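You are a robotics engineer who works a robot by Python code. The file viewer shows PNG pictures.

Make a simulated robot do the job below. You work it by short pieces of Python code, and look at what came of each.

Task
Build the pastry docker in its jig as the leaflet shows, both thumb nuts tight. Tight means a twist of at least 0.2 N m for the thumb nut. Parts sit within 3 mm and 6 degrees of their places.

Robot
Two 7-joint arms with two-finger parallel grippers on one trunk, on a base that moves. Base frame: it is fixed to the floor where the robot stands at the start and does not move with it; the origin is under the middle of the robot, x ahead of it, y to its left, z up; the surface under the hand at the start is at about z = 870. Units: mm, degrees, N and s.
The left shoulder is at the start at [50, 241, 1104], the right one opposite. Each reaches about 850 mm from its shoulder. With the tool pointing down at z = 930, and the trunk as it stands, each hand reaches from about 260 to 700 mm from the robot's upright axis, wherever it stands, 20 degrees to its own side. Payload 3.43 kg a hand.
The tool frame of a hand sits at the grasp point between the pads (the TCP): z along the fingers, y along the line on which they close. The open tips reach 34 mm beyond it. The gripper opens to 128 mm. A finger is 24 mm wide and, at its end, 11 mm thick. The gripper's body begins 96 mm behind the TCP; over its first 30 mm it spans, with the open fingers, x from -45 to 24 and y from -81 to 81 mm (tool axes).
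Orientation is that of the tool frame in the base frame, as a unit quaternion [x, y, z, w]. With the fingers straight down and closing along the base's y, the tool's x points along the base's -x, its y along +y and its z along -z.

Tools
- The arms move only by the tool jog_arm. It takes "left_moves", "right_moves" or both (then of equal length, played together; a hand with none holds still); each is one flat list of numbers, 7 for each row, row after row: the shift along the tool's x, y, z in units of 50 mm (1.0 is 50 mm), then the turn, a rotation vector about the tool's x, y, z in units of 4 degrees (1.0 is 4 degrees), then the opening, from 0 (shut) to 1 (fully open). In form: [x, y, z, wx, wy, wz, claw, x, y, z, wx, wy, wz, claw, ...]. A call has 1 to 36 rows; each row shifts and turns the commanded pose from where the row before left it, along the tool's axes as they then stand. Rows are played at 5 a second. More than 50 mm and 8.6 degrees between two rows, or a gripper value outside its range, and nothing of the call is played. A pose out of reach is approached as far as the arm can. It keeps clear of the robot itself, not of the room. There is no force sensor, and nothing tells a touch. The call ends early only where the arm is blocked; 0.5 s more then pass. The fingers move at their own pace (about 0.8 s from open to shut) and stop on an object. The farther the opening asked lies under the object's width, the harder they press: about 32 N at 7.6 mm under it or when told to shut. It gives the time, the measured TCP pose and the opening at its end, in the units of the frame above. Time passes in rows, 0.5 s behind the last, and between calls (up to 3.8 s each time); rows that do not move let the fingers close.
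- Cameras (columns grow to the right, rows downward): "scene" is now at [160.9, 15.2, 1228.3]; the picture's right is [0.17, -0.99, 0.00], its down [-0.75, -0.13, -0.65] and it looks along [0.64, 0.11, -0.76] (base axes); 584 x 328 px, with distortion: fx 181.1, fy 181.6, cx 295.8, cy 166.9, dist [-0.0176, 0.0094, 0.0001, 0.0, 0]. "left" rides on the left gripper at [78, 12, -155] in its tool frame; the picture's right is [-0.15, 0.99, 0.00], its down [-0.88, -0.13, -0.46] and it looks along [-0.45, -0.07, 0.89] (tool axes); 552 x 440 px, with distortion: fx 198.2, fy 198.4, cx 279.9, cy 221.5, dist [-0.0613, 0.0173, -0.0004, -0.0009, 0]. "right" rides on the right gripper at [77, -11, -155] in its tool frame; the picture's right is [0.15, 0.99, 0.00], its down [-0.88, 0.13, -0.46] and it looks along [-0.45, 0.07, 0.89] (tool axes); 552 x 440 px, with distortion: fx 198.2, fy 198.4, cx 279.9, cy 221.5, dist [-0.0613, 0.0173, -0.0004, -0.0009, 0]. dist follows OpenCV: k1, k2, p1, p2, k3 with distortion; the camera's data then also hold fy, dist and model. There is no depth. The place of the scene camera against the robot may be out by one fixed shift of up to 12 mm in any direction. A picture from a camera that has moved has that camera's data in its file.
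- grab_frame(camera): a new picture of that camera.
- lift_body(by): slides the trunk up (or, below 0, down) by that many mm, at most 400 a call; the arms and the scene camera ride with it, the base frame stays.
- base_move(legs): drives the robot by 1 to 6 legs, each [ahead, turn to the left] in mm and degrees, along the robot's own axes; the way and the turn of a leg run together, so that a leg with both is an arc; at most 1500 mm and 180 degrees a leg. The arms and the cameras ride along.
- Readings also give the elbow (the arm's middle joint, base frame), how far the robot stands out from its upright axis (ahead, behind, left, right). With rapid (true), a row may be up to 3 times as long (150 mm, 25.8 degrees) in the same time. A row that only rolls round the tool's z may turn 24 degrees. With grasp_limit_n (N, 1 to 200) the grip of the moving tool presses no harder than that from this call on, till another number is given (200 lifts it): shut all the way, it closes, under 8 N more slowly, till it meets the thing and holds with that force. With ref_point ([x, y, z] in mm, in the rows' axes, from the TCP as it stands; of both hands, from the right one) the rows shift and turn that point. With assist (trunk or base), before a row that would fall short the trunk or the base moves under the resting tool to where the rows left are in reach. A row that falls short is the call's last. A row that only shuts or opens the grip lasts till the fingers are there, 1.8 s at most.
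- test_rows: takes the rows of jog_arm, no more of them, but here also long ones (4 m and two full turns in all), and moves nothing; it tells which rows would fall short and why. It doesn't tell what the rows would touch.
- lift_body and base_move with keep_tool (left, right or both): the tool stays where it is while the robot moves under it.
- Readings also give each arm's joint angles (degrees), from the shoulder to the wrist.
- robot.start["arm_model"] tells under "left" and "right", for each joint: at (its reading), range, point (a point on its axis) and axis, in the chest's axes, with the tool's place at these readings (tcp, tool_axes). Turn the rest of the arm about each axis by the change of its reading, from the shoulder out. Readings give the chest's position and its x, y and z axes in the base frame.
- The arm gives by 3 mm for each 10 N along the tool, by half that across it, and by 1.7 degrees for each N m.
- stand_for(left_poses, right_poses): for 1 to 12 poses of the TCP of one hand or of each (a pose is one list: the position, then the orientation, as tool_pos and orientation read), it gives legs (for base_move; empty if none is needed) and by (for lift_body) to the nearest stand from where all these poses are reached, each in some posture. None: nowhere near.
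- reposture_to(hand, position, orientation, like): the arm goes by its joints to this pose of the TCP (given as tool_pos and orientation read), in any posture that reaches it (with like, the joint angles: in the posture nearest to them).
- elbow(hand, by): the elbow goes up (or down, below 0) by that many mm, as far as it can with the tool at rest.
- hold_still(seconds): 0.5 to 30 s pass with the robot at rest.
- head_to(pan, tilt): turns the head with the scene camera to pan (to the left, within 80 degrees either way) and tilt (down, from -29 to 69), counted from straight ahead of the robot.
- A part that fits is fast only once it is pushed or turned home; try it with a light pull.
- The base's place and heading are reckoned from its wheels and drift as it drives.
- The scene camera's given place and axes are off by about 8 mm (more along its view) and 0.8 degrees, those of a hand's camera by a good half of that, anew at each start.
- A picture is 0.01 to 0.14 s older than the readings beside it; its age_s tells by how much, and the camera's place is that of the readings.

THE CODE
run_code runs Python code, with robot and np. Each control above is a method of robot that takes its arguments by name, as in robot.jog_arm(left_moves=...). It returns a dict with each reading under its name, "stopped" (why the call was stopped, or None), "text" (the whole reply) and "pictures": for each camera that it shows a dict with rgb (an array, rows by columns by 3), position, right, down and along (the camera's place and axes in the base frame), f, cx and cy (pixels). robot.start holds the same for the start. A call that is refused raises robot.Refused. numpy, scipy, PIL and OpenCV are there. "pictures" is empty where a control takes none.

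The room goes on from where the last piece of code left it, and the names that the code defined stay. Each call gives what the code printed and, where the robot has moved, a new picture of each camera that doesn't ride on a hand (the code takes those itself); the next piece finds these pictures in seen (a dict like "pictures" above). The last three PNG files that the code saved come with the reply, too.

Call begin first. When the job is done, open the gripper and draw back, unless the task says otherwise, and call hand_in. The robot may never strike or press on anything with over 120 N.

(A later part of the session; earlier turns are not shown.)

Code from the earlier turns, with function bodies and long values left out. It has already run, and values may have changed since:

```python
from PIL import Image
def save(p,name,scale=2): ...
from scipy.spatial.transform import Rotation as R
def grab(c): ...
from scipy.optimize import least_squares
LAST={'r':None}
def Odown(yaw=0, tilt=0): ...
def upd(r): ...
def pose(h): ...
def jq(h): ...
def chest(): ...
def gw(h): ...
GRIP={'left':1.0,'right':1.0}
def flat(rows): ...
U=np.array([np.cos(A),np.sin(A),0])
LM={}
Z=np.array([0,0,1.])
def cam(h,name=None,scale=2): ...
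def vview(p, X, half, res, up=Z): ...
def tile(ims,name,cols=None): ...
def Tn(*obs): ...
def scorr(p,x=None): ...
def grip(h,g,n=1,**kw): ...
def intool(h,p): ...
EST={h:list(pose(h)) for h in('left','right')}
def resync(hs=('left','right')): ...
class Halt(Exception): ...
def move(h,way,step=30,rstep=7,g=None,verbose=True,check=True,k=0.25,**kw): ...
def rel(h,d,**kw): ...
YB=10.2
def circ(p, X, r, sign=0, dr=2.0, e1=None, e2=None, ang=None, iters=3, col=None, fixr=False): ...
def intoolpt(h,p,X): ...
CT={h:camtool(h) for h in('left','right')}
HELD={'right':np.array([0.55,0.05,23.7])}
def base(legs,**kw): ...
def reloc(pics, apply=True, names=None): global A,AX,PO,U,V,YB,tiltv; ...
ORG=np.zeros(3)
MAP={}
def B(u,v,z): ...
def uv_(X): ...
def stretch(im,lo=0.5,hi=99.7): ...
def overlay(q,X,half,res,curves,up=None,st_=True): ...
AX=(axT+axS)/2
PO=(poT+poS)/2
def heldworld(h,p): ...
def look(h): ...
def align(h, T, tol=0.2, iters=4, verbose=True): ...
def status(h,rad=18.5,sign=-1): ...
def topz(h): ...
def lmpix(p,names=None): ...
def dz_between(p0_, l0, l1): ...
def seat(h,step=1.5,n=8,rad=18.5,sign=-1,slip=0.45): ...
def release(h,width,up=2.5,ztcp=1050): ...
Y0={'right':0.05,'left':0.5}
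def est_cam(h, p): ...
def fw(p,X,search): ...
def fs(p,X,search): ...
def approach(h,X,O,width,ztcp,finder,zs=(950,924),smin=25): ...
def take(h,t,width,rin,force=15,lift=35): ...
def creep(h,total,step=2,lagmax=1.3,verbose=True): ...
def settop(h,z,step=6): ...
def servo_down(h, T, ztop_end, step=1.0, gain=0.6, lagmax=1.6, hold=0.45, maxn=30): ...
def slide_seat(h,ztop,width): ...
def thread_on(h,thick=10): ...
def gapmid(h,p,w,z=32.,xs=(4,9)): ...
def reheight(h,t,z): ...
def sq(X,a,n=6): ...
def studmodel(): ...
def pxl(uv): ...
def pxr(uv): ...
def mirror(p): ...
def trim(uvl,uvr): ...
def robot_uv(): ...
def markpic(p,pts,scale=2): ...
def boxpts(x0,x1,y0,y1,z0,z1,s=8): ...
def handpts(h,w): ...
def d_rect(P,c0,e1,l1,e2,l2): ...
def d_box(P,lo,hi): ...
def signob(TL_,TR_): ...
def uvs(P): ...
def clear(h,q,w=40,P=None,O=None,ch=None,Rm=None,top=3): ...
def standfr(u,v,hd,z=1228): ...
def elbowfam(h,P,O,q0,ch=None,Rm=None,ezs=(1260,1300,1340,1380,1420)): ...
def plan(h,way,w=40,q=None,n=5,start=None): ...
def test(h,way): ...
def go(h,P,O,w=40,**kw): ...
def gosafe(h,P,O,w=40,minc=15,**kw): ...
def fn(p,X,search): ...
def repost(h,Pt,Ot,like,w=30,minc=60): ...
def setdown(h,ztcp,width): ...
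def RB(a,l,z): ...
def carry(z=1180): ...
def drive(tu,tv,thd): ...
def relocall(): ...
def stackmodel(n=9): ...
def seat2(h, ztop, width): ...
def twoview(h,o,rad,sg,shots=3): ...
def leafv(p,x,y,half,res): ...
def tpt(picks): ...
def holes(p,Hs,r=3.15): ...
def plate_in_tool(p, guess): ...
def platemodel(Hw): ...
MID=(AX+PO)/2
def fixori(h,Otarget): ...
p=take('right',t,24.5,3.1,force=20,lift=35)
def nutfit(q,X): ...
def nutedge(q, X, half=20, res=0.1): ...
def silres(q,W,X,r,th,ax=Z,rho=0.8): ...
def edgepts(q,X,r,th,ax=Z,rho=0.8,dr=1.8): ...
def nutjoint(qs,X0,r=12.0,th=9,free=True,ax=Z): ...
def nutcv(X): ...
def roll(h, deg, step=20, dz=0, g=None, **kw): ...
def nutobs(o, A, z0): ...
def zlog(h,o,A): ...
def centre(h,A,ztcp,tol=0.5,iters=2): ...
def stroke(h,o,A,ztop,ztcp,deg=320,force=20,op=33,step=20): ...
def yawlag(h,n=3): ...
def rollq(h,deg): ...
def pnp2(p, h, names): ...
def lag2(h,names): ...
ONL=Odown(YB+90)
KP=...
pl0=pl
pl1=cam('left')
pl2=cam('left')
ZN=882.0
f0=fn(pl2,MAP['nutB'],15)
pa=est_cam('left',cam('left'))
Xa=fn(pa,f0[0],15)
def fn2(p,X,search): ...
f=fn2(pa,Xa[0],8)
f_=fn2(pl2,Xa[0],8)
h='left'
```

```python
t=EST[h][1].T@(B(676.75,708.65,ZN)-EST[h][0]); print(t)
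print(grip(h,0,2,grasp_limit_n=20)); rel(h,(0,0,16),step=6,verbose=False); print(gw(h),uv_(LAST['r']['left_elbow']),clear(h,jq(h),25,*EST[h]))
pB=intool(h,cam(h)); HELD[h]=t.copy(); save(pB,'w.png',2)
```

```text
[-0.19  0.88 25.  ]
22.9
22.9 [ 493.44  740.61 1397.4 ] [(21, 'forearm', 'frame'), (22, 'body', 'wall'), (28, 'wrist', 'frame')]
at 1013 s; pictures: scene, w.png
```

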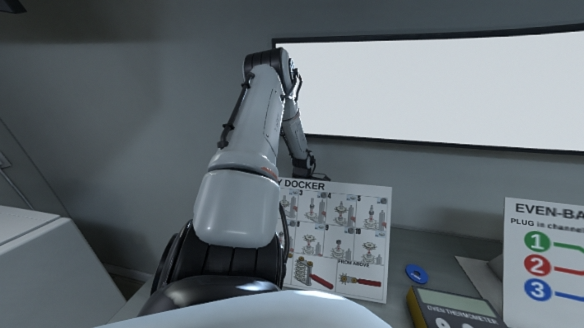

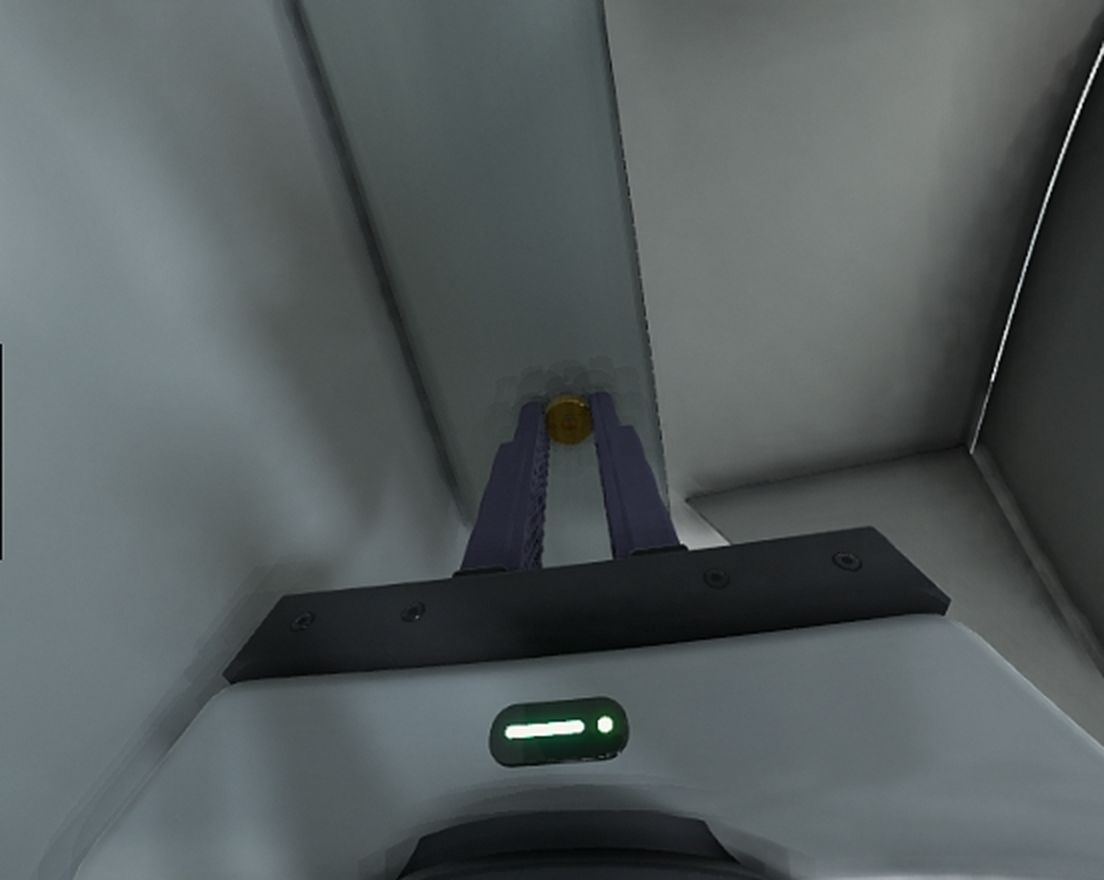

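```python
for P in [B(673,750,924),B(670,800,926),B(666,850,938),B(664,900,947),B(660,950,952),B(638,1007,957),B(635,1008,1040),B(562,1022,1060)]: gosafe('left',P,ONL,25,step=13)
pl=cam('left'); tile([markpic(pl,KP)],'w',1)
```

```text
left at [528.5 854.8 925. ] err [-1.41  0.44  1.  ] ang [0.18, -0.15, 0.01] grip 22.9 q [-12.1 127.4 -62.8  93.5 -17.6  34.6 -83.6] cz 1229.1 t 1013.8
   uv [672.7 750.2 924.2] elbow [ 488.  762. 1398.] [(24, 'forearm', 'frame'), (26, 'body', 'wall'), (31, 'wrist', 'frame')]
left at [518.1 902.7 925.2] err [ 0.28 -0.27 -0.8 ] ang [0.09, -0.07, 0.01] grip 22.9 q [ -3.9 125.9 -73.1  91.7 -17.   35.7 -90.6] cz 1229.1 t 1015.0
   uv [670.1 799.9 925.8] elbow [ 475.  794. 1393.] [(26, 'forearm', 'frame'), (28, 'body', 'wall'), (31, 'body', 'leaf')]
left at [504.2 951.6 939.1] err [-0.55  0.2   1.1 ] ang [0.01, -0.16, 0.01] grip 22.9 q [  4.3 126.7 -83.2  89.7 -15.8  38.4 -97.9] cz 1229.1 t 1016.2
   uv [665.9 850.1 938.3] elbow [ 463.  817. 1398.] [(24, 'forearm', 'frame'), (25, 'wrist', 'frame'), (30, 'fingers', 'plug')]
left at [ 495.1 1000.   947.6] err [ 1.46 -0.19  0.6 ] ang [0.18, -0.15, 0.01] grip 22.9 q [  10.4  126.4  -92.1   84.7  -13.1   42.1 -105.9] cz 1228.8 t 1017.3
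   uv [664.4 899.9 947.2] elbow [ 453.  836. 1393.] [(28, 'fingers', 'plug'), (29, 'fingers', 'knob'), (33, 'body', 'wall')]
left at [ 478.7 1049.6  953.2] err [-1.86  0.99  1.2 ] ang [0.01, -0.16, 0.01] grip 22.9 q [  18.   125.7 -101.6   79.   -11.9   45.7 -112.9] cz 1228.8 t 1018.4
   uv [659.6 950.3 952.3] elbow [ 451.  856. 1383.] [(29, 'fingers', 'knob'), (33, 'fingers', 'plug'), (37, 'body', 'wall')]
left at [ 448.3 1101.1  956.1] err [-0.21  0.47 -0.9 ] ang [0.34, -0.13, 0.01] grip 22.9 q [  26.7  126.6 -112.6   74.6  -10.9   48.2 -120.6] cz 1228.8 t 1019.8
   uv [ 638.  1007.1  956.8] elbow [ 435.  880. 1376.] [(44, 'cam', 'leaf'), (58, 'body', 'wall'), (60, 'fingers', 'knob')]
left at [ 446.2 1101.2 1040.7] err [0.82 0.14 0.7 ] ang [-0.43, 0.2, -0.07] grip 22.9 q [  21.6  135.1 -107.1   73.9  -10.5   58.7 -121.2] cz 1226.8 t 1021.6
   uv [ 635.2 1008.  1040.2] elbow [ 411.  870. 1418.] [(60, 'body', 'wall'), (64, 'cam', 'leaf'), (80, 'wrist', 'wall')]
left at [ 371.4 1100.1 1059.4] err [ 0.35 -1.38 -0.6 ] ang [0.07, 0.09, -0.07] grip 22.9 q [  21.9  146.7 -112.2   88.2  -11.    53.9 -126.6] cz 1227.0 t 1023.2
   uv [ 562.  1021.6 1059.8] elbow [ 361.  864. 1454.] [(81, 'cam', 'leaf'), (128, 'body', 'leaf'), (133, 'body', 'wall')]
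at 1023 s; pictures: scene, w.png
```

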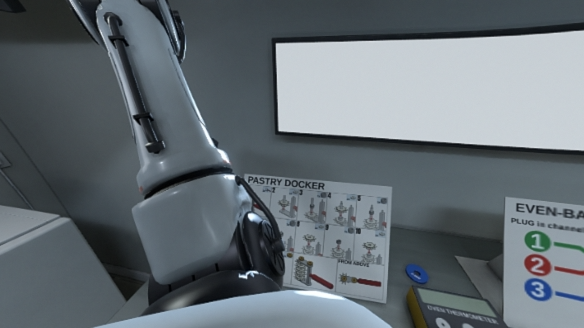

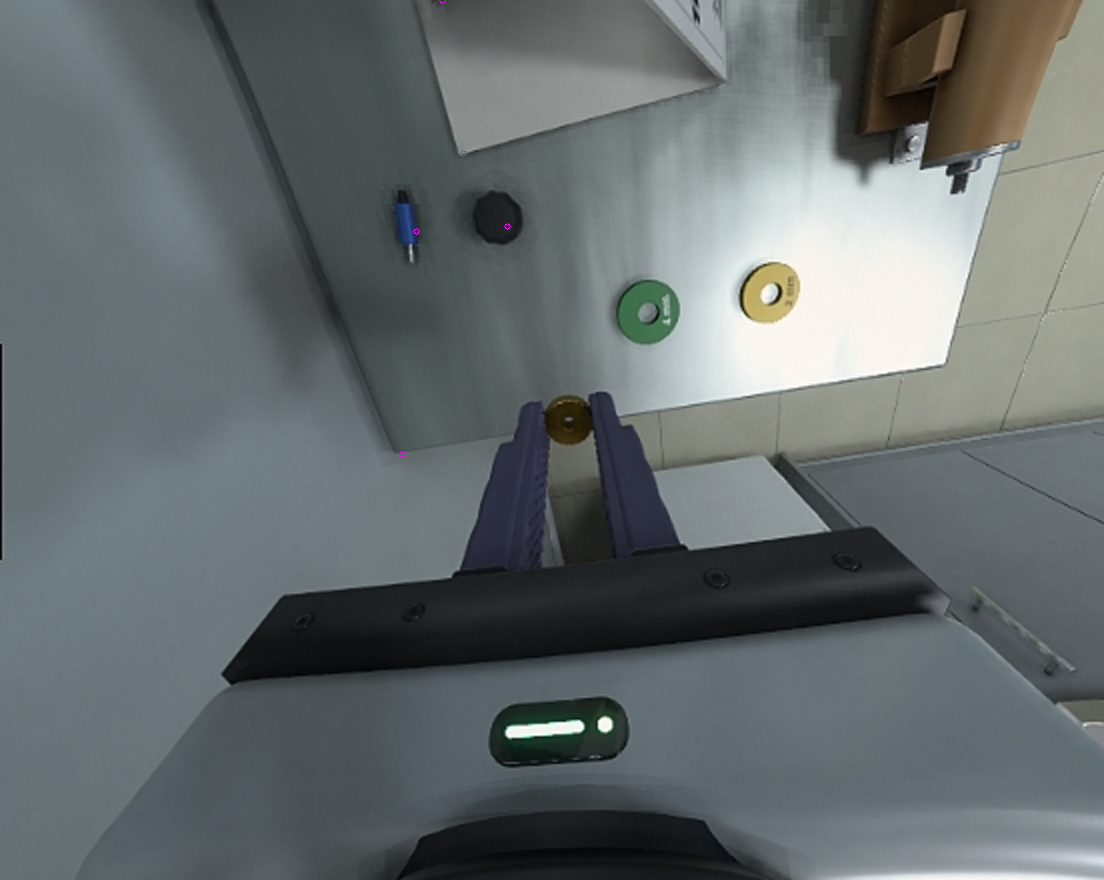

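```python
pB2=intool('left',pl)
u,v,hd=robot_uv(); base([[0,float(15-hd)]]); print(robot_uv(),uv_(EST['left'][0]),gw('left'))
HD=LAST['r']['robot x, y, heading'][2]; OR=Odown(HD+156)
go('left',RB(30,680,1070),OR,25,step=20)
for i in range(4):
    r=upd(robot.elbow(hand='left',by=float(np.clip(1240-LAST['r']['left_elbow'][2],-110,110)))); print(jq('left'),uv_(r['left_elbow']))
    if abs(r['left_elbow'][2]-1240)<15: break
way=[(RB(180,620,1060),OR),(RB(330,420,1070),Odown(HD+150)),(RB(380,260,1080),Odown(HD+125)),(RB(380,210,1120),Odown(HD+120))]
plan('left',way,25); print(test('left',way))
```

```text
base [-120.8, 626.2, 26.9] [446.0, 280.0, 744.0, 524.0] t 1027.1
(np.float64(-8.462223111020371), np.float64(644.6668441385566), np.float64(16.364357462571398)) [-299.52 1263.08 1058.05] 22.9
left at [-401.1 1245.5 1070.3] err [ 0.6 -0.7  0.3] ang [-0.11, -0.12, -0.26] grip 22.9 q [   6.9  146.4  -92.4   93.6   -6.9   52.9 -111.8] cz 1226.9 t 1028.9
   uv [-171.1 1305.4 1070.1] elbow [-111. 1062. 1473.] [(714, 'cam', 'leaf'), (732, 'elbow', 'leaf'), (733, 'fingers', 'leaf')]
[ 57.6 143.5 -80.5  93.6 -64.5  78.4 -74.4] [-272.26 1028.88 1358.7 ]
[ 83.  139.3 -75.6  93.4 -83.9  99.4 -68.7] [-299.82 1038.18 1255.2 ]
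[ 89.  138.5 -76.7  93.8 -88.2 102.5 -68.4] [-298.52 1041.9  1243.1 ]
[ -10. 1290. 1060.] q [ 88. 122. -78. 105. -86. 100. -41.] err 0.0 elbow [-245. 1111. 1241.] (588, 'cam', 'leaf')
[ 190. 1141. 1070.] q [ 88.  91. -73. 120. -82. 103.   1.] err 0.0 elbow [ -98. 1193. 1237.] (358, 'cam', 'leaf')
[ 283. 1001. 1080.] q [ 91.  61. -74. 120. -81. 104.   6.] err 0.0 elbow [  61. 1189. 1239.] (227, 'cam', 'leaf')
[ 297.  953. 1120.] q [ 96.  51. -72. 117. -76. 108.   9.] err 0.0 elbow [ 111. 1168. 1259.] (212, 'fingers', 'leaf')
every row is in reach
at 1033 s; pictures: scene
```

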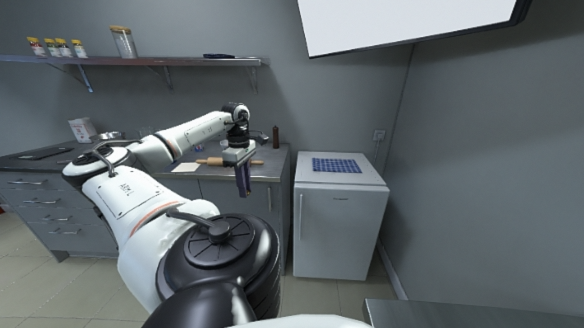

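```python
for P,O in way: go('left',P,O,25,step=22)
carry(); robot.head_to(pan=0,tilt=45); print(gw('left'))
drive(-72,45,0)
robot.head_to(pan=5,tilt=48); ps=scorr(grab('scene')); Image.fromarray(markpic(ps,LM.values())).save('w.png'); print(gw('left'))
```

```text
left at [-239.1 1260.4 1059. ] err [ 1.69 -0.15 -1.  ] ang [0.0, -0.11, -0.26] grip 22.9 q [ 80.4 122.9 -72.7 104.  -82.5  97.5 -41.6] cz 1221.6 t 1035.0
   uv [ -10.  1290.1 1059.8] elbow [-245. 1106. 1252.] [(588, 'cam', 'leaf'), (600, 'fingers', 'leaf'), (613, 'body', 'leaf')]
left at [ -16.4 1150.3 1070.2] err [0.13 0.24 0.2 ] ang [0.22, -0.24, 0.46] grip 22.9 q [ 79.5  90.3 -63.3 120.  -81.8 103.8   1.1] cz 1224.5 t 1037.8
   uv [ 189.9 1140.7 1070. ] elbow [ -97. 1194. 1232.] [(358, 'cam', 'leaf'), (370, 'fingers', 'leaf'), (392, 'body', 'leaf')]
left at [ 103.4 1030.5 1079.9] err [ 2.95  0.51 -0.1 ] ang [0.11, -0.03, 0.33] grip 22.9 q [ 87.5  60.  -69.3 119.5 -81.8 106.8   6. ] cz 1228.5 t 1039.8
   uv [ 283.6 1001.2 1080. ] elbow [  64. 1185. 1226.] [(227, 'cam', 'leaf'), (234, 'fingers', 'leaf'), (272, 'body', 'leaf')]
left at [ 122.9  988.  1118.8] err [-0.17  2.6  -1.2 ] ang [-0.29, -0.15, 0.22] grip 22.9 q [101.9  52.  -79.2 116.8 -73.9 104.1   7.9] cz 1227.6 t 1040.9
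   uv [ 297.1  953.9 1119.7] elbow [  98. 1169. 1273.] [(212, 'fingers', 'leaf'), (227, 'cam', 'leaf'), (247, 'body', 'leaf')]
[117.1  49.6 -86.2 110.4 -64.1 106.2   5.2] [117.3  48.7 -86.6 109.8 -64.  105.6   5. ]
22.9
base [-125.3, 627.1, -84.5] [449.0, 280.0, 526.0, 523.0] t 1049.5
base [-62.7, 36.5, -85.2] [451.0, 280.0, 526.0, 523.0] t 1052.8
base [-65.6, 35.1, 11.0] [449.0, 280.0, 526.0, 522.0] t 1057.3
(np.float64(-62.27377262693871), np.float64(53.438827939479665), np.float64(0.46435746257139776))
22.9
at 1058 s; pictures: scene, w.png
```

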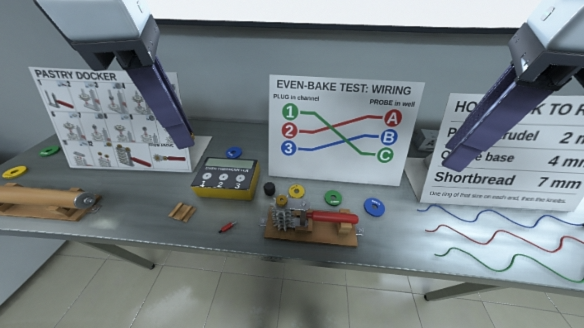

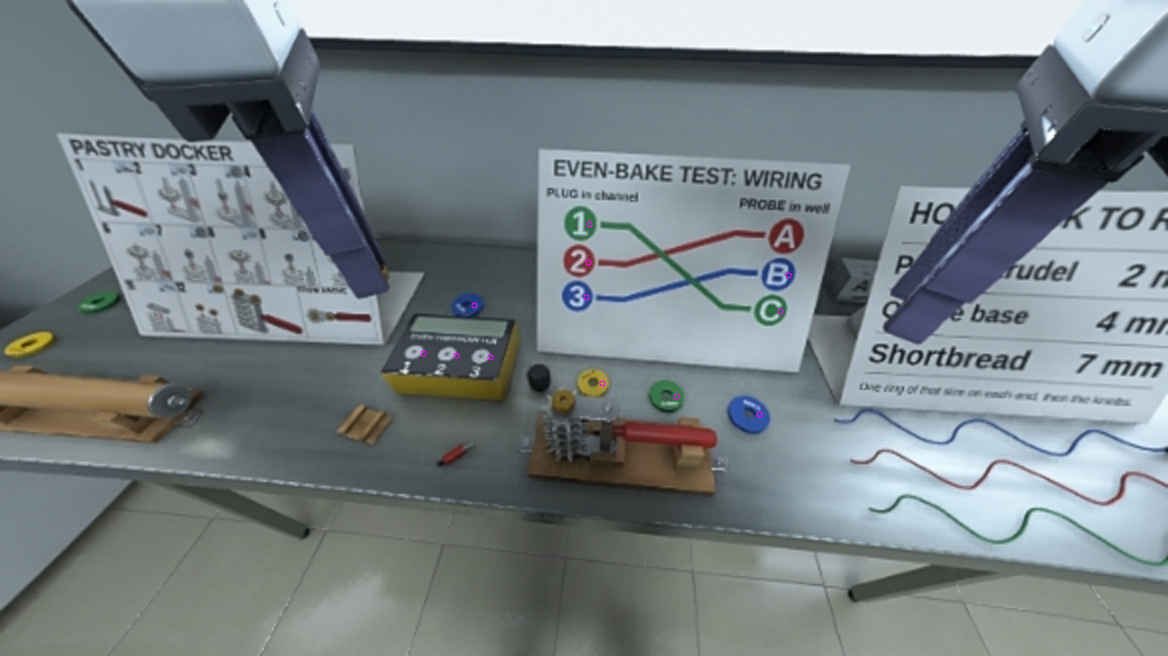

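```python
x=reloc([ps]); x=reloc([ps]); pics=relocall(); print(robot_uv())
OI=Odown(YB-90+1.1); OL=Odown(YB+90+1.1)
move('left',[(B(315,250,1130),OL)]); move('right',[(B(315,-150,1130),OI)])
r=upd(robot.lift_body(by=float(1150-chest()[2]))); resync(); print(chest())
move('left',[(B(313,185,1050),OL)]); move('right',[(B(315,-100,1050),OI)],g=0.1)
pics=[cam('left'),cam('right')]; reloc(pics); OI=Odown(YB-90+1.1); OL=Odown(YB+90+1.1)
ql=look('left'); print(ql['n'],uv_(ql['position']-ql['raw']['position']+ORG))
X=AX+Z*2.5
tile([overlay(ql,MID,45,0.1,nutcv(X),Z)],'v',1); save(ql['raw'],'l.png',2)
```

```text
reloc 8 [-1.87 14.39 -0.14] rms px 0.08
reloc 9 [-0.04  0.02 -0.  ] rms px 0.08
reloc 20 [0.   0.24 0.  ] rms px 0.13
(np.float64(-62.79014592065132), np.float64(37.42840465741081), np.float64(0.6064790453728879))
left at [ 267.1  310.5 1129.3] err [-0.54 -1.84 -0.7 ] ang [-0.16, -0.02, 0.11] grip 22.9 q [108.6  50.6 -84.6 115.  -70.4 102.5 -22.3] cz 1224.6 t 1059.7
right at [ 339.9  -78.4 1131.2] err [0.1 2.7 1.2] ang [-0.09, 0.07, -0.05] grip 36.3 q [109.1  48.1 -84.9 115.5 -69.8 101.8 -20.4] cz 1224.6 t 1061.2
[ -67.1   36.2 1150.8]
left at [ 275.6  248.  1047.6] err [-1.8  -0.05 -2.4 ] ang [0.27, -0.22, -0.21] grip 22.9 q [108.4  39.9 -85.7 114.1 -70.6  98.8 -13.6] cz 1150.7 t 1063.8
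right at [ 330.2  -31.7 1049.5] err [-0.58  0.22 -0.5 ] ang [0.0, 0.0, 0.27] grip 13.1 q [108.9  39.8 -85.9 113.8 -70.   98.6 -14.6] cz 1150.7 t 1064.7
reloc 8 [-0.43 -0.83  0.22] rms px 0.44
5 [-0.24 -0.55  0.96]
at 1065 s; pictures: scene, v.png, l.png
```

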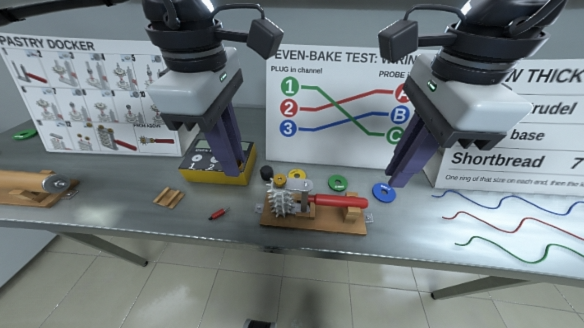

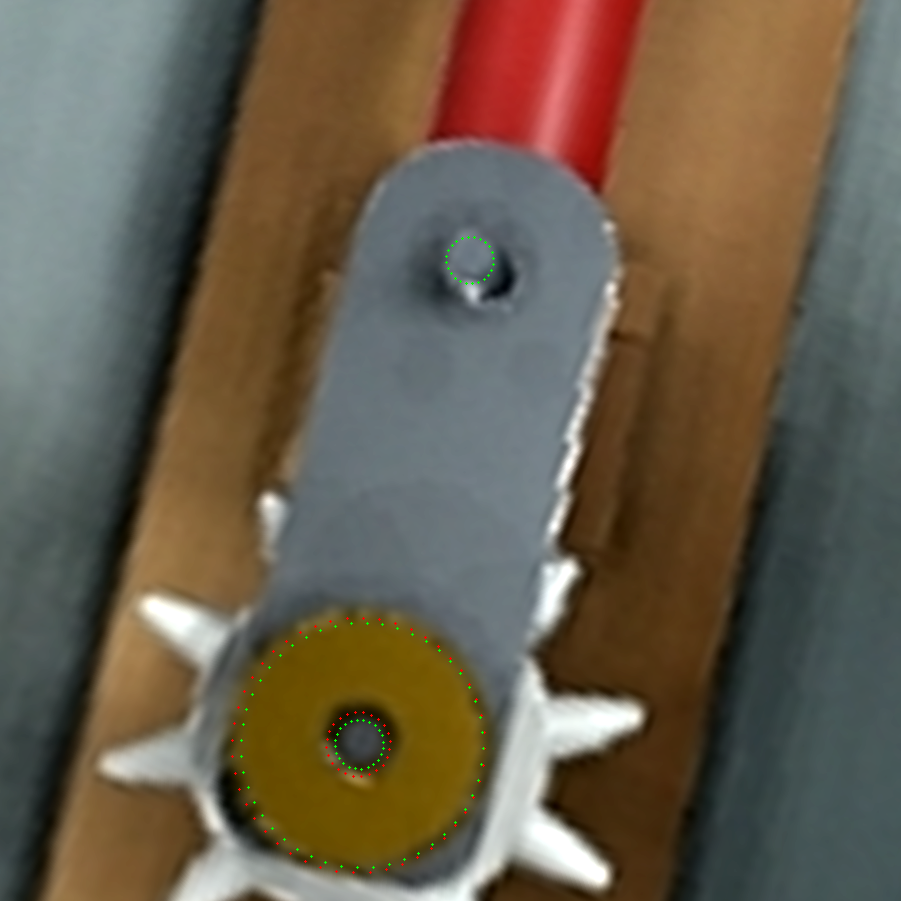

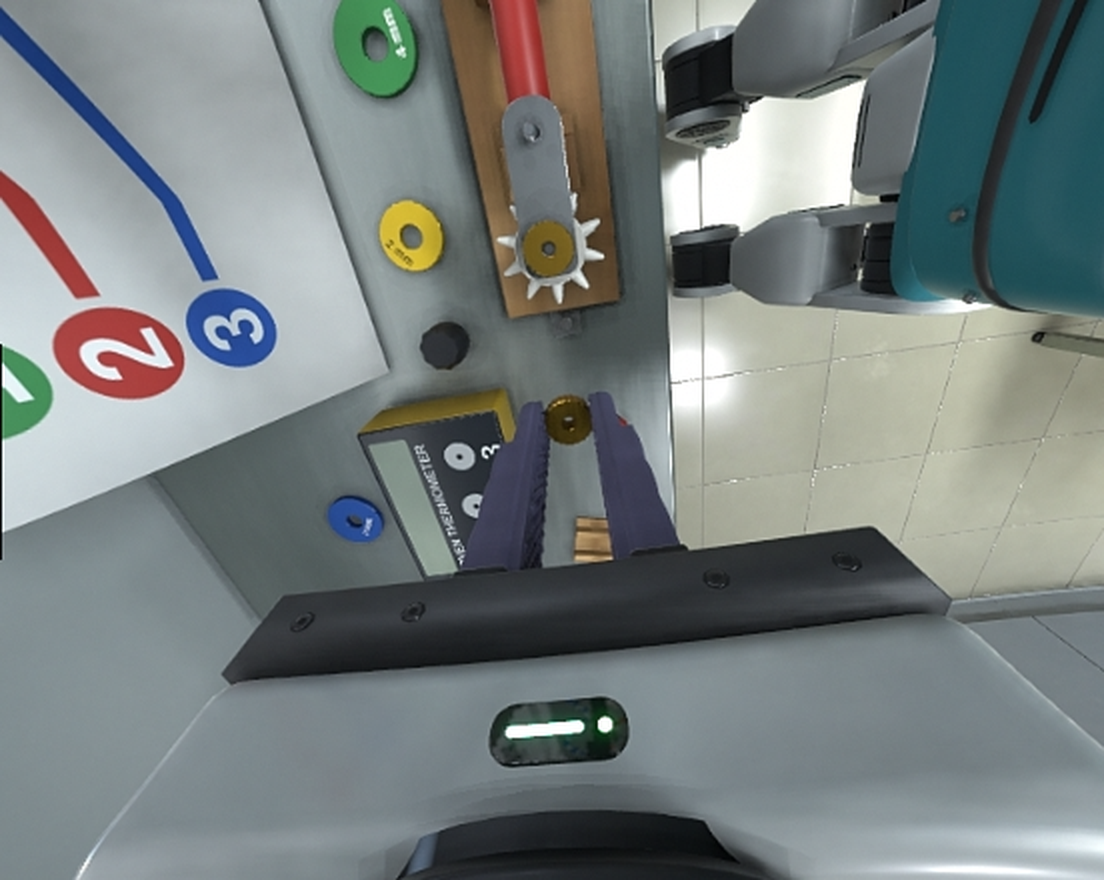

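```python
h='left'; pB3=intool('left',ql['raw'])
move('right',[(B(305,-92,1040),Odown(YB-90,-50)),(B(305,-92,1010),Odown(YB-90,-50))])
T=PO+Z*(12+14); move(h,[(B(312,100,1048),OL),(T-OL@HELD[h],OL)],step=15)
res=[]
for i in range(3):
    if i: rel(h,[(3,4,2),(-3,-4,-2)][(i+1)%2],verbose=False)
    qh=look(h); qo=look('right'); Xh,O=heldworld(h,qh); q2=dict(qh); q2['rgb']=pB3['rgb']
    x,e,n=nutjoint([q2,qo],Xh,ax=-O[:,2]); b=circ(qo,x[:3],3.4,1,dr=1.5)
    res.append(intoolpt(h,qh,x[:3])); print(qh['n'],qo['n'],res[-1],x[3:],e,n,'bore',intoolpt(h,qh,b[0]),b[1:])
X=x[:3]; tile([overlay(q2,X,20,0.067,nutcv(X)[:3],U),overlay(qo,X-Z*8,28,0.09,nutcv(X),Z)],'v',2); save(qo['raw'],'r.png',2)
```

```text
right at [ 318.7  -27.4 1006.8] err [-1.2  -0.21 -3.2 ] ang [0.09, -0.14, 0.06] grip 13.1 q [ 80.2  73.2 -77.7 123.4 -55.   57.  -49.6] cz 1152.8 t 1067.0
left at [ 298.9  117.7 1040.2] err [-1.09 -0.93 -2.3 ] ang [0.03, -0.32, -0.11] grip 22.9 q [108.4  16.2 -86.8 101.7 -71.3  94.3  -2.7] cz 1151.1 t 1070.2
5 8 [-0.14  0.41 25.76] [12.37  9.17] 0.1832543807605429 [86, 28] bore [ 0.23  0.35 25.76] (np.float64(3.2212546392470647), 0.09669666853907485)
5 7 [ 0.11  0.54 25.45] [12.48  8.43] 0.16445867630311284 [85, 36] bore [ 0.02  0.47 25.44] (np.float64(3.374132307489638), 0.10117666134032871)
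5 8 [-0.11  0.56 25.63] [12.37  9.36] 0.1917963040265942 [86, 25] bore [ 0.3   0.63 25.63] (np.float64(3.280761119456021), 0.08785628910362812)
at 1071 s; pictures: scene, v.png, r.png
```

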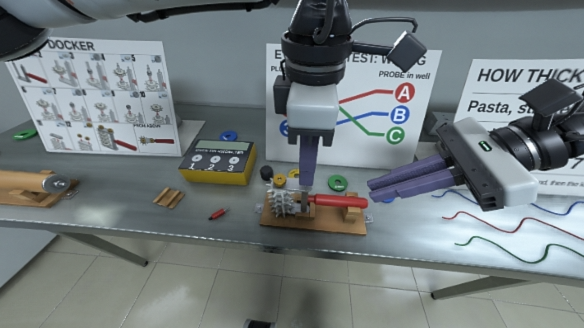

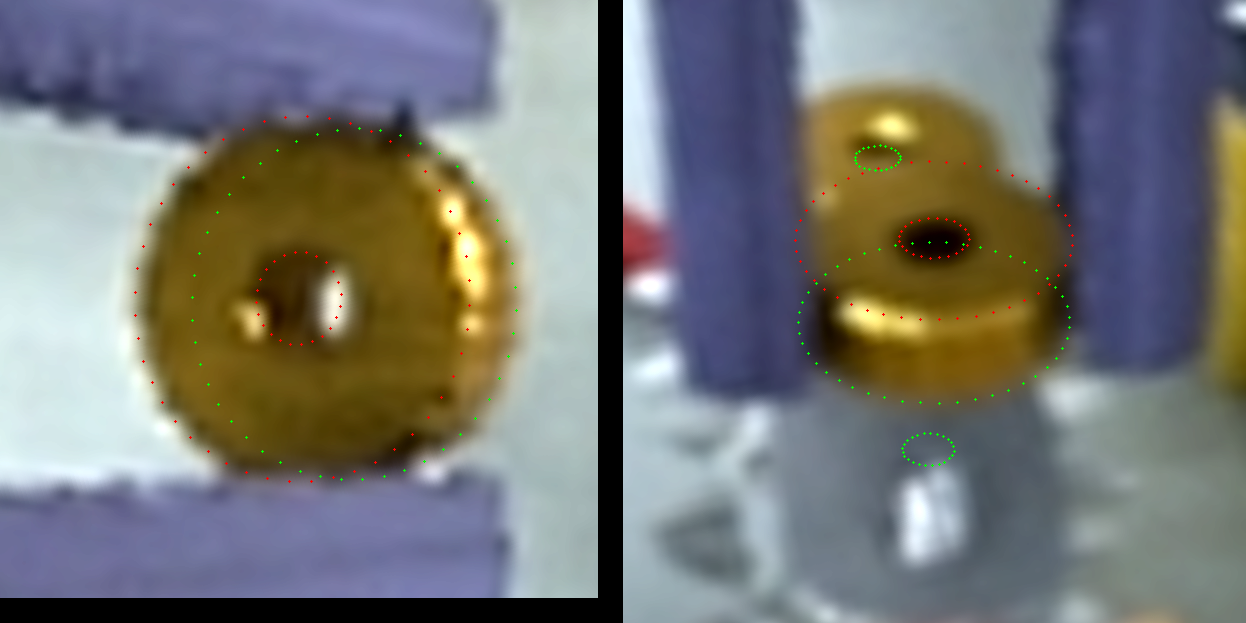

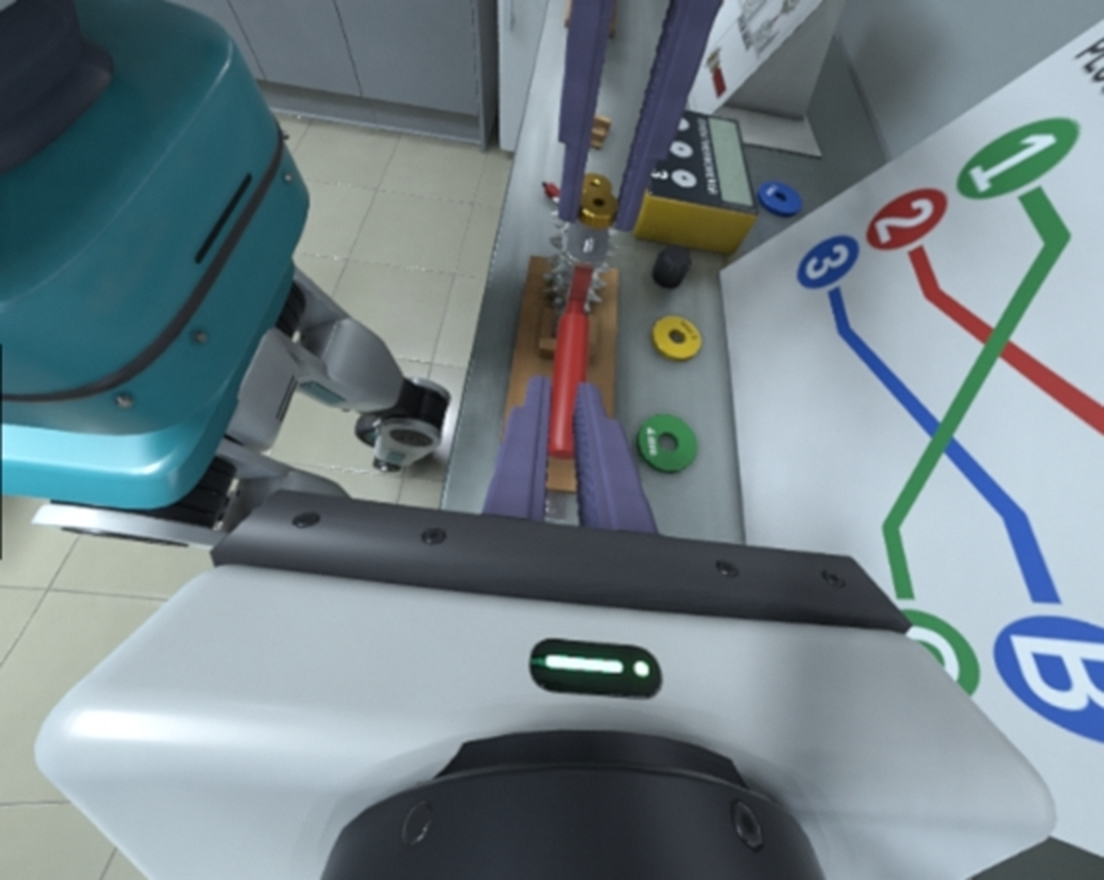

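```python
HELD[h]=np.array([0.0,0.55,25.6])
fixori(h,OL); q=align(h,PO,0.3,4); settop(h,1008,4); q=align(h,PO,0.25,4)
qo=look('right'); Xh,O=heldworld(h,q); print(qo['n'],'bore by observer',uv_(circ(qo,Xh,3.3,1,dr=1.5)[0]),'own',uv_(Xh),'PO',uv_(PO))
lag,q=servo_down(h,PO,994,step=1.0,lagmax=1.9)
qo=look('right'); Xh,O=heldworld(h,q); print(lag,qo['n'],'bore by observer',uv_(circ(qo,Xh,3.3,1,dr=1.5)[0]),'own',uv_(Xh),gw(h))
tile([overlay(q,Xh-Z*8,28,0.08,nutcv(Xh),U),overlay(qo,Xh-Z*8,28,0.08,nutcv(Xh),Z)],'v',2)
```

```text
ori err [ 0.2   0.3  -0.02]
 align n 5 err [-0.87  1.59] raw [-0.87  2.51] z 1015.5 lean [-0.35  0.21]
 align n 5 err [-0.58 -0.6 ] raw [-0.74 -0.27] z 1015.86 lean [-0.31  0.09]
 align n 5 err [ 0.4  -0.26] raw [0.87 0.66] z 1015.48 lean [-0.34  0.16]
 align n 5 err [ 0.45 -0.16] raw [0.85 0.69] z 1015.59 lean [-0.33  0.14]
 align n 5 err [ 0.76 -0.15] raw [0.93 0.83] z 1007.38 lean [-0.31  0.18]
 align n 5 err [-0.26 -0.29] raw [-1.   -0.82] z 1007.21 lean [-0.32  0.17]
 align n 5 err [-0.61  0.66] raw [-1.75  1.6 ] z 1006.86 lean [-0.28  0.23]
 align n 5 err [ 0.26 -0.07] raw [-0.23  0.61] z 1007.6 lean [-0.34  0.13]
8 bore by observer [ 311.14   55.5  1007.6 ] own [ 311.16   55.28 1007.6 ] PO [311.4   55.16 991.5 ]
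  top 1007.6 cmd 1008.0 lag 0.0 err [ 0.28 -0.06] n 5
  top 1006.1 cmd 1007.0 lag -0.5 err [0.03 0.34] n 5
  top 1006.1 cmd 1006.0 lag 0.4 err [0.12 0.34] n 5
  top 1005.0 cmd 1005.0 lag 0.4 err [0.1  0.27] n 5
  top 1003.6 cmd 1004.0 lag -0.0 err [0.16 0.35] n 5
  top 1002.5 cmd 1003.0 lag -0.1 err [-0.42 -0.97] n 5
  top 1002.8 cmd 1002.7 lag 0.5 err [ 0.76 -0.56] n 5
  top 1002.1 cmd 1002.4 lag 0.1 err [-0.22  0.62] n 5
  top 1001.9 cmd 1001.4 lag 0.9 err [-0.05  0.57] n 5
  top 1000.9 cmd 1001.1 lag 0.2 err [ 0.21 -0.64] n 5
  top 1000.9 cmd 1000.8 lag 0.5 err [ 0.18 -0.66] n 5
  top 999.4 cmd 999.8 lag 0.0 err [0.02 0.56] n 5
  top 998.3 cmd 999.5 lag -0.8 err [-0.05  0.37] n 5
  top 998.7 cmd 998.5 lag 0.6 err [-0.02  0.38] n 5
  top 997.3 cmd 997.5 lag 0.2 err [-0.1  -0.23] n 5
  top 997.3 cmd 996.5 lag 1.2 err [-0.07 -0.21] n 5
  top 997.3 cmd 995.5 lag 2.2 err [-0.09 -0.24] n 5
2.1917128540028443 8 bore by observer [311.12  55.19 997.3 ] own [311.53  55.38 997.3 ] 22.9
at 1083 s; pictures: scene, v.png
```

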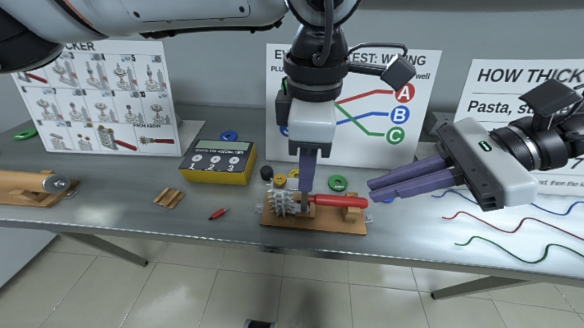

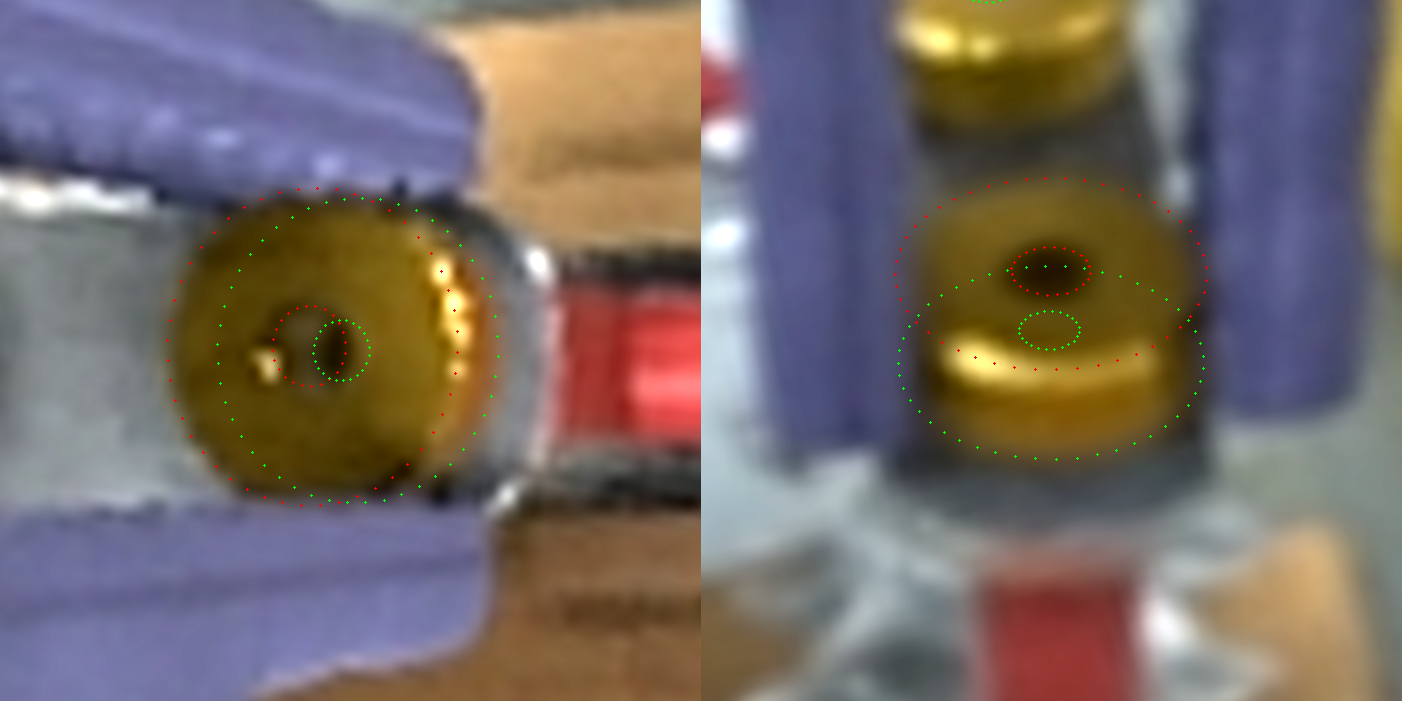

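```python
h='left'; o='right'
roll(h,78,10); roll(h,78,10); zlog(h,o,PO)
grip(h,33/128,2); W,b,qo=nutobs(o,PO,997); print('nut',uv_(W),b[1:])
def stroke(h,o,A,ztop,ztcp,deg=316,force=20,op=33,step=20):
    centre(h,A,ztcp); roll(h,-deg,24)
    w=grip(h,0,1,grasp_limit_n=force); w=grip(h,0,1); rel(h,(0,0,-1.0),verbose=False); print('   gripped',w)
    roll(h,deg,step); grip(h,op/128,2)
    W,b,qo=nutobs(o,A,ztop-0.9); print('  nut',uv_(W),'r',round(b[1],2),'n',qo['n'],'open',gw(h)); return W,qo
for i in range(2): W,qo=stroke(h,o,PO,W[2],1020)
tile([overlay(qo,W-Z*8,28,0.08,nutcv(W),Z)],'v',1)
```

```text
roll 78 pos err [ 0.66 -1.24  1.8 ] ang err [-0.03 -0.3  -0.35] q [101.4  15.6 -82.1 102.3 -76.9  98.5 -78.6] grip 22.9 cz 1148.2
 roll 78 pos err [ 0.66 -0.94  1.4 ] ang err [-0.16 -0.24 -0.33] q [  97.2   15.1  -77.5  102.5  -80.   102.4 -155.8] grip 22.9 cz 1147.7
   own n3 [311.84  54.33 996.55]  obs n7 [310.87  55.21 996.58] r 2.78 cmd top 995.5
nut [311.58  55.15 996.42] (np.float64(2.662084971002336), 0.20947417226418852)
   centre err [ 0.33 -0.08 -0.59] n 3 tcp z 1020.6
 roll -316 pos err [-0.14 -1.22 -0.1 ] ang err [ 0.01  0.05 -0.15] q [ 129.8   11.8 -113.4  102.5  -52.8   71.9  146.8] grip 33.2 cz 1150.7
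   gripped 23.1
 roll 316 pos err [ 0.06 -0.22 -0.8 ] ang err [-0.16  0.01 -0.18] q [  99.    15.5  -80.2  102.8  -78.6  100.2 -156.2] grip 23.1 cz 1150.8
  nut [310.53  55.24 997.02] r 3.47 n 6 open 33.2
   centre err [ 0.4 -0.1  0.1] n 3 tcp z 1019.9
 roll -316 pos err [-1.64 -1.92 -2.2 ] ang err [ 0.1   0.13 -0.06] q [ 129.3   11.8 -113.   102.8  -53.4   72.1  147.6] grip 33.2 cz 1150.4
   gripped 22.8
 roll 316 pos err [-0.44 -1.62 -0.7 ] ang err [-0.31 -0.04  0.18] q [  98.6   15.7  -80.1  103.5  -79.3  100.  -156.2] grip 22.8 cz 1149.6
  nut [311.41  55.16 995.27] r 2.73 n 7 open 32.9
at 1108 s; pictures: scene, v.png
```

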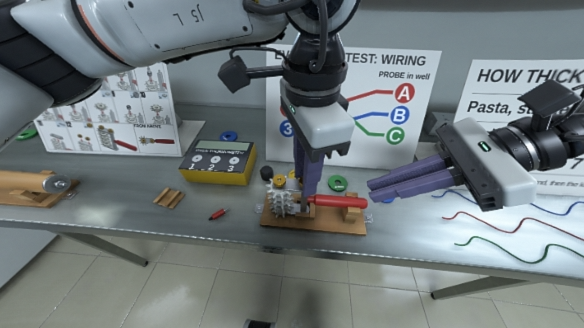

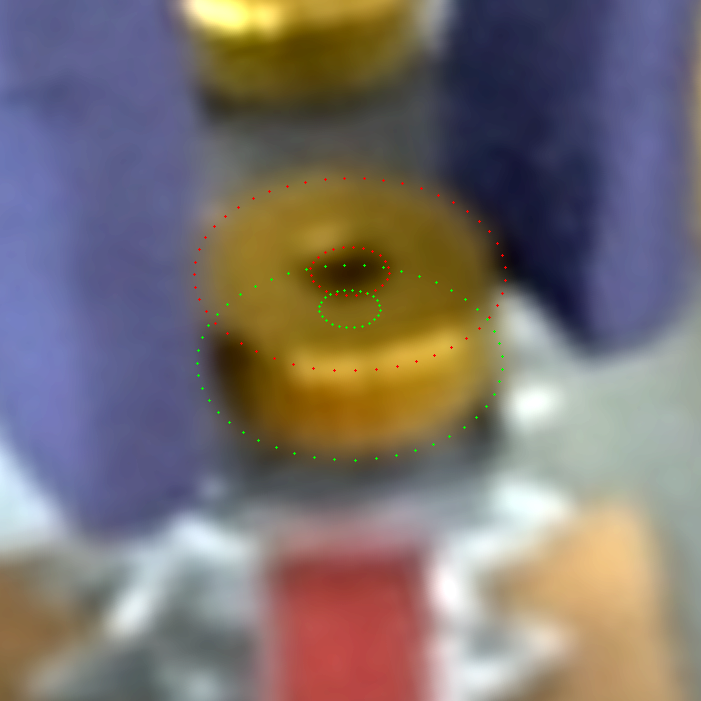

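```python
def rlag(h): return R.from_matrix(pose(h)[1].T@EST[h][1]).as_rotvec(degrees=True)[2]
def piece(h,deg):
    n=int(np.ceil((deg-3)/12)); rows=[[0,0,0,0,0,(deg-3)/n/4,GRIP[h]]]*n+[[0,0,0,0,0,2/4,GRIP[h]],[0,0,0,0,0,1/4,GRIP[h]]]
    r=upd(robot.jog_arm(**{h+'_moves':flat(rows)}))
    if r['stopped'] or 'short' in r['text']: print(r['text']); resync([h]); raise Halt('stopped')
    EST[h][1]=EST[h][1]@R.from_euler('z',deg,degrees=True).as_matrix()
def slowstroke(h,o,A,ztcp):
    centre(h,A,ztcp); roll(h,-316,24); grip(h,0,1,grasp_limit_n=20); print('gripped',grip(h,0,1)); rel(h,(0,0,-0.7),verbose=False); L=[]; done=0
    for k in range(8):
        piece(h,39.5); done+=39.5; L.append(rlag(h)); print('  ',done,round(L[-1],2),gw(h),jq(h)[6])
        if len(L)>2 and min(L[-3:])>0.38: break
    grip(h,33/128,2); return done,L
for s_ in range(3):
    done,L=slowstroke(h,o,PO,1018.6)
    if min(L[-3:])>0.38: break
    W,b,qo=nutobs(o,PO,994.5); print('nut',uv_(W),b[1:])
```

```text
centre err [-0.72  0.49 -0.13] n 3 tcp z 1018.7
 roll -316 pos err [ 0.31 -0.29 -1.8 ] ang err [-0.07 -0.02 -0.15] q [ 128.8   12.3 -112.5  102.7  -53.9   72.4  147.5] grip 32.9 cz 1149.7
gripped 23.2
   39.5 -0.07 23.2 111.3
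   79.0 -0.15 23.2 74.6
   118.5 0.0 23.2 36.7
   158.0 -0.18 23.2 -1.3
   197.5 -0.15 23.2 -39.8
   237.0 0.29 23.2 -78.4
   276.5 0.24 23.2 -117.0
   316.0 0.33 23.2 -156.0
nut [311.31  55.17 994.82] (np.float64(2.539873508374486), 0.17957254743106443)
   centre err [ 0.12 -0.09 -0.6 ] n 3 tcp z 1019.2
 roll -316 pos err [-1.88 -0.33 -0.43] ang err [-0.06  0.14 -0.15] q [ 128.2   12.5 -112.   103.   -54.6   72.7  148.2] grip 33.0 cz 1150.0
gripped 23.0
   39.5 0.03 23.0 111.9
   79.0 0.31 23.0 75.2
   118.5 0.36 23.0 37.6
   158.0 0.14 23.0 -1.3
   197.5 0.36 23.0 -39.2
   237.0 0.16 23.0 -78.3
   276.5 0.36 23.0 -116.9
   316.0 0.33 23.0 -155.9
nut [311.45  55.16 994.22] (np.float64(2.192021783812872), 0.13523463033007876)
   centre err [-0.15  0.06 -0.16] n 3 tcp z 1018.8
 roll -316 pos err [ 0.25 -0.28 -1.21] ang err [ 0.18  0.04 -0.63] q [ 128.    12.4 -112.   102.6  -54.6   72.9  148.5] grip 33.2 cz 1150.1
gripped 22.8
   39.5 0.5 22.8 112.3
   79.0 0.66 22.8 75.4
   118.5 1.2 22.8 38.0
at 1155 s; pictures: scene
```

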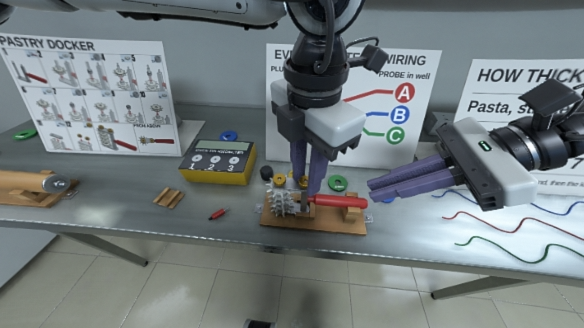

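```python
roll(h,jq(h)[6]-16,12); centre(h,PO,1017.3,0.4,3)
NL=list(lmpix(cam(h)).keys()); print(NL)
rollq(h,1); rollq(h,1); L0=[]
for i in range(7):
    rollq(h,1 if i<3 else 3); L0.append(lag2(h,NL))
print('open',np.round(L0,2).T,np.mean(L0,0),jq(h)[6])
rollq(h,-18); rollq(h,1); rollq(h,1)
grip(h,0,1,grasp_limit_n=27); print(grip(h,0,2),np.round(lag2(h,NL),2))
L1=[]
for i in range(11):
    rollq(h,1 if i<3 else 3); L1.append(lag2(h,NL)); print(i,np.round(L1[-1],2),jq(h)[6],gw(h))
    if L1[-1][0]-np.mean(L0,0)[0]>1.0: break
grip(h,35/128,2); print('opened',np.round(lag2(h,NL),2))
```

```text
roll 21.4 pos err [-0.15  0.42  0.59] ang err [-0.2  -0.21 -0.34] q [110.9  16.1 -93.5 102.6 -69.5  88.4  16.6] grip 33.2 cz 1150.2
   centre err [ 0.09 -0.37  0.63] n 6 tcp z 1016.7
['Y', 'G', 'B2', 's3', 'c3', 'c2']
open [[0.5  0.86 0.55 0.51 0.41 0.64 0.54]
 [5.   5.   4.   4.   4.   4.   4.  ]
 [0.41 0.48 0.4  0.47 0.42 0.53 0.44]] [0.57 4.29 0.45] 0.2
24.6 [0.47 6.   0.31]
0 [0.66 6.   0.49] 14.3 24.6
1 [1.05 6.   0.82] 13.9 24.6
2 [0.47 4.   0.39] 12.3 24.6
3 [0.71 4.   0.56] 9.6 24.4
4 [0.55 4.   0.41] 6.6 24.2
5 [0.47 4.   0.2 ] 3.5 23.8
6 [0.73 4.   0.65] 0.8 23.5
7 [ 0.24  4.   -0.01] -2.3 23.3
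8 [0.68 4.   0.54] -4.8 23.3
9 [1.23 4.   1.02] -7.3 22.8
10 [1.03 3.   0.77] -10.4 22.8
opened [0.26 3.   0.12]
at 1174 s; pictures: scene
```

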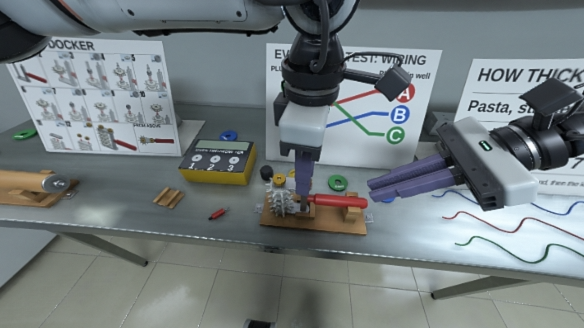

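```python
NL=['Y','G','c3','c2','B']
rollq(h,-4); rollq(h,1); rollq(h,1); print('open',np.round(lag2(h,NL),2))
grip(h,0,1,grasp_limit_n=27); print(grip(h,0,2),np.round(lag2(h,NL),2))
L1=[]
for i in range(12):
    rollq(h,1 if i<3 else 2.5); L1.append(lag2(h,NL)); print(i,np.round(L1[-1],2),jq(h)[6],gw(h))
    if L1[-1][0]>1.7: break
grip(h,35/128,2); print('opened',np.round(lag2(h,NL),2))
rollq(h,-24); rollq(h,1); L0=[]
for i in range(9):
    rollq(h,1 if i<2 else 2.5); L0.append(lag2(h,NL))
print('open',np.round(L0,2).T,np.mean(L0,0),jq(h)[6]); print('gripped mean',np.mean(L1[2:],0))
```

```text
open [0.77 4.   0.56]
23.0 [0.46 4.   0.23]
0 [0.86 4.   0.66] -9.6 23.0
1 [0.43 3.   0.37] -11.1 23.0
2 [1.18 4.   0.8 ] -11.5 23.0
3 [0.94 4.   0.71] -14.4 22.8
4 [0.92 2.   0.94] -16.5 22.8
5 [0.97 2.   1.01] -18.7 22.8
6 [0.85 2.   0.82] -21.3 22.8
7 [1.18 2.   0.97] -23.7 22.8
8 [0.68 1.   1.36] -25.9 22.8
9 [0.46 1.   0.76] -28.7 22.8
10 [0.38 1.   0.81] -31.2 22.8
11 [0.33 1.   0.68] -33.4 22.8
opened [-0.02  1.    0.2 ]
open [[0.66 0.61 0.58 0.31 0.13 0.07 0.13 0.13 0.11]
 [4.   4.   2.   1.   1.   1.   1.   1.   1.  ]
 [0.33 0.36 0.42 0.49 0.32 0.3  0.2  0.34 0.3 ]] [0.3  1.78 0.34] -30.3
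gripped mean [0.79 2.   0.89]
at 1196 s; pictures: scene
```

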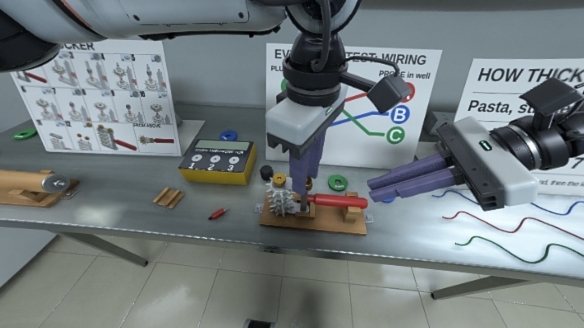

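```python
rel(h,(0,0,15),step=5,verbose=False); rel(h,(0,0,25),verbose=False); roll(h,jq(h)[6]+5,20)
move('right',[(B(305,-170,1040),Odown(YB-90,-50))])
OL=Odown(YB+90+1.1); OH=Odown(YB-90,80); Rz90=R.from_euler('z',-90,degrees=True).as_matrix()
flip=[(B(305,250,1070),OL),(B(305,250,1070),Odown(YB+90,-50)),(B(305,250,1070),Odown(YB+90,-50)@Rz90),(B(305,250,1070),Odown(YB-90,50)),(B(305,200,1060),OH)]
move('left',flip,step=30,rstep=8,g=0.1)
OH2=Odown(YB-90+20,80)
way=[(B(305,120,1055),OH2),(B(308,30,1045),OH2),(B(308,25,1035),OH2)]
plan('left',way,13); print(test('left',way))
for P,O in way: print('cam',uv_(P+O@CT['left']['position']))
```

```text
roll -26.5 pos err [ 0.51  0.09 -0.33] ang err [-0.04 -0.02 -0.61] q [112.9  16.  -89.4  99.5 -67.   93.4  -5.9] grip 35.2 cz 1150.1
right at [ 335.  -103.5 1039.8] err [ 0.74  0.35 -0.2 ] ang [0.18, -0.02, 0.03] grip 13.1 q [ 81.2  82.5 -72.5 117.  -45.2  69.8 -59.7] cz 1150.0 t 1199.9
left at [ 264.7  259.  1057.8] err [-1.43 -0.82 -2.2 ] ang [-0.13, -0.11, 0.38] grip 13.1 q [ 80.7  81.6 -90.7 116.6 -12.   53.8  86.8] cz 1154.4 t 1209.2
[ 305.  120. 1055.] q [ 84.  80. -98. 138. -21.  11.  98.] err 0.0 elbow [  58.  583. 1143.] (166, 'cam', 'leaf')
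[ 308.   30. 1045.] q [  91.   58. -108.  138.  -20.  -11.  100.] err 0.0 elbow [ 165.  535. 1151.] (186, 'fingers', 'wiring')
[ 308.   25. 1035.] q [  88.   56. -107.  138.  -22.  -12.  100.] err 0.0 elbow [ 170.  531. 1142.] (181, 'fingers', 'wiring')
every row is in reach
cam [ 256.44  285.34 1001.94]
cam [259.44 195.34 991.94]
cam [259.44 190.34 981.94]
at 1209 s; pictures: scene
```

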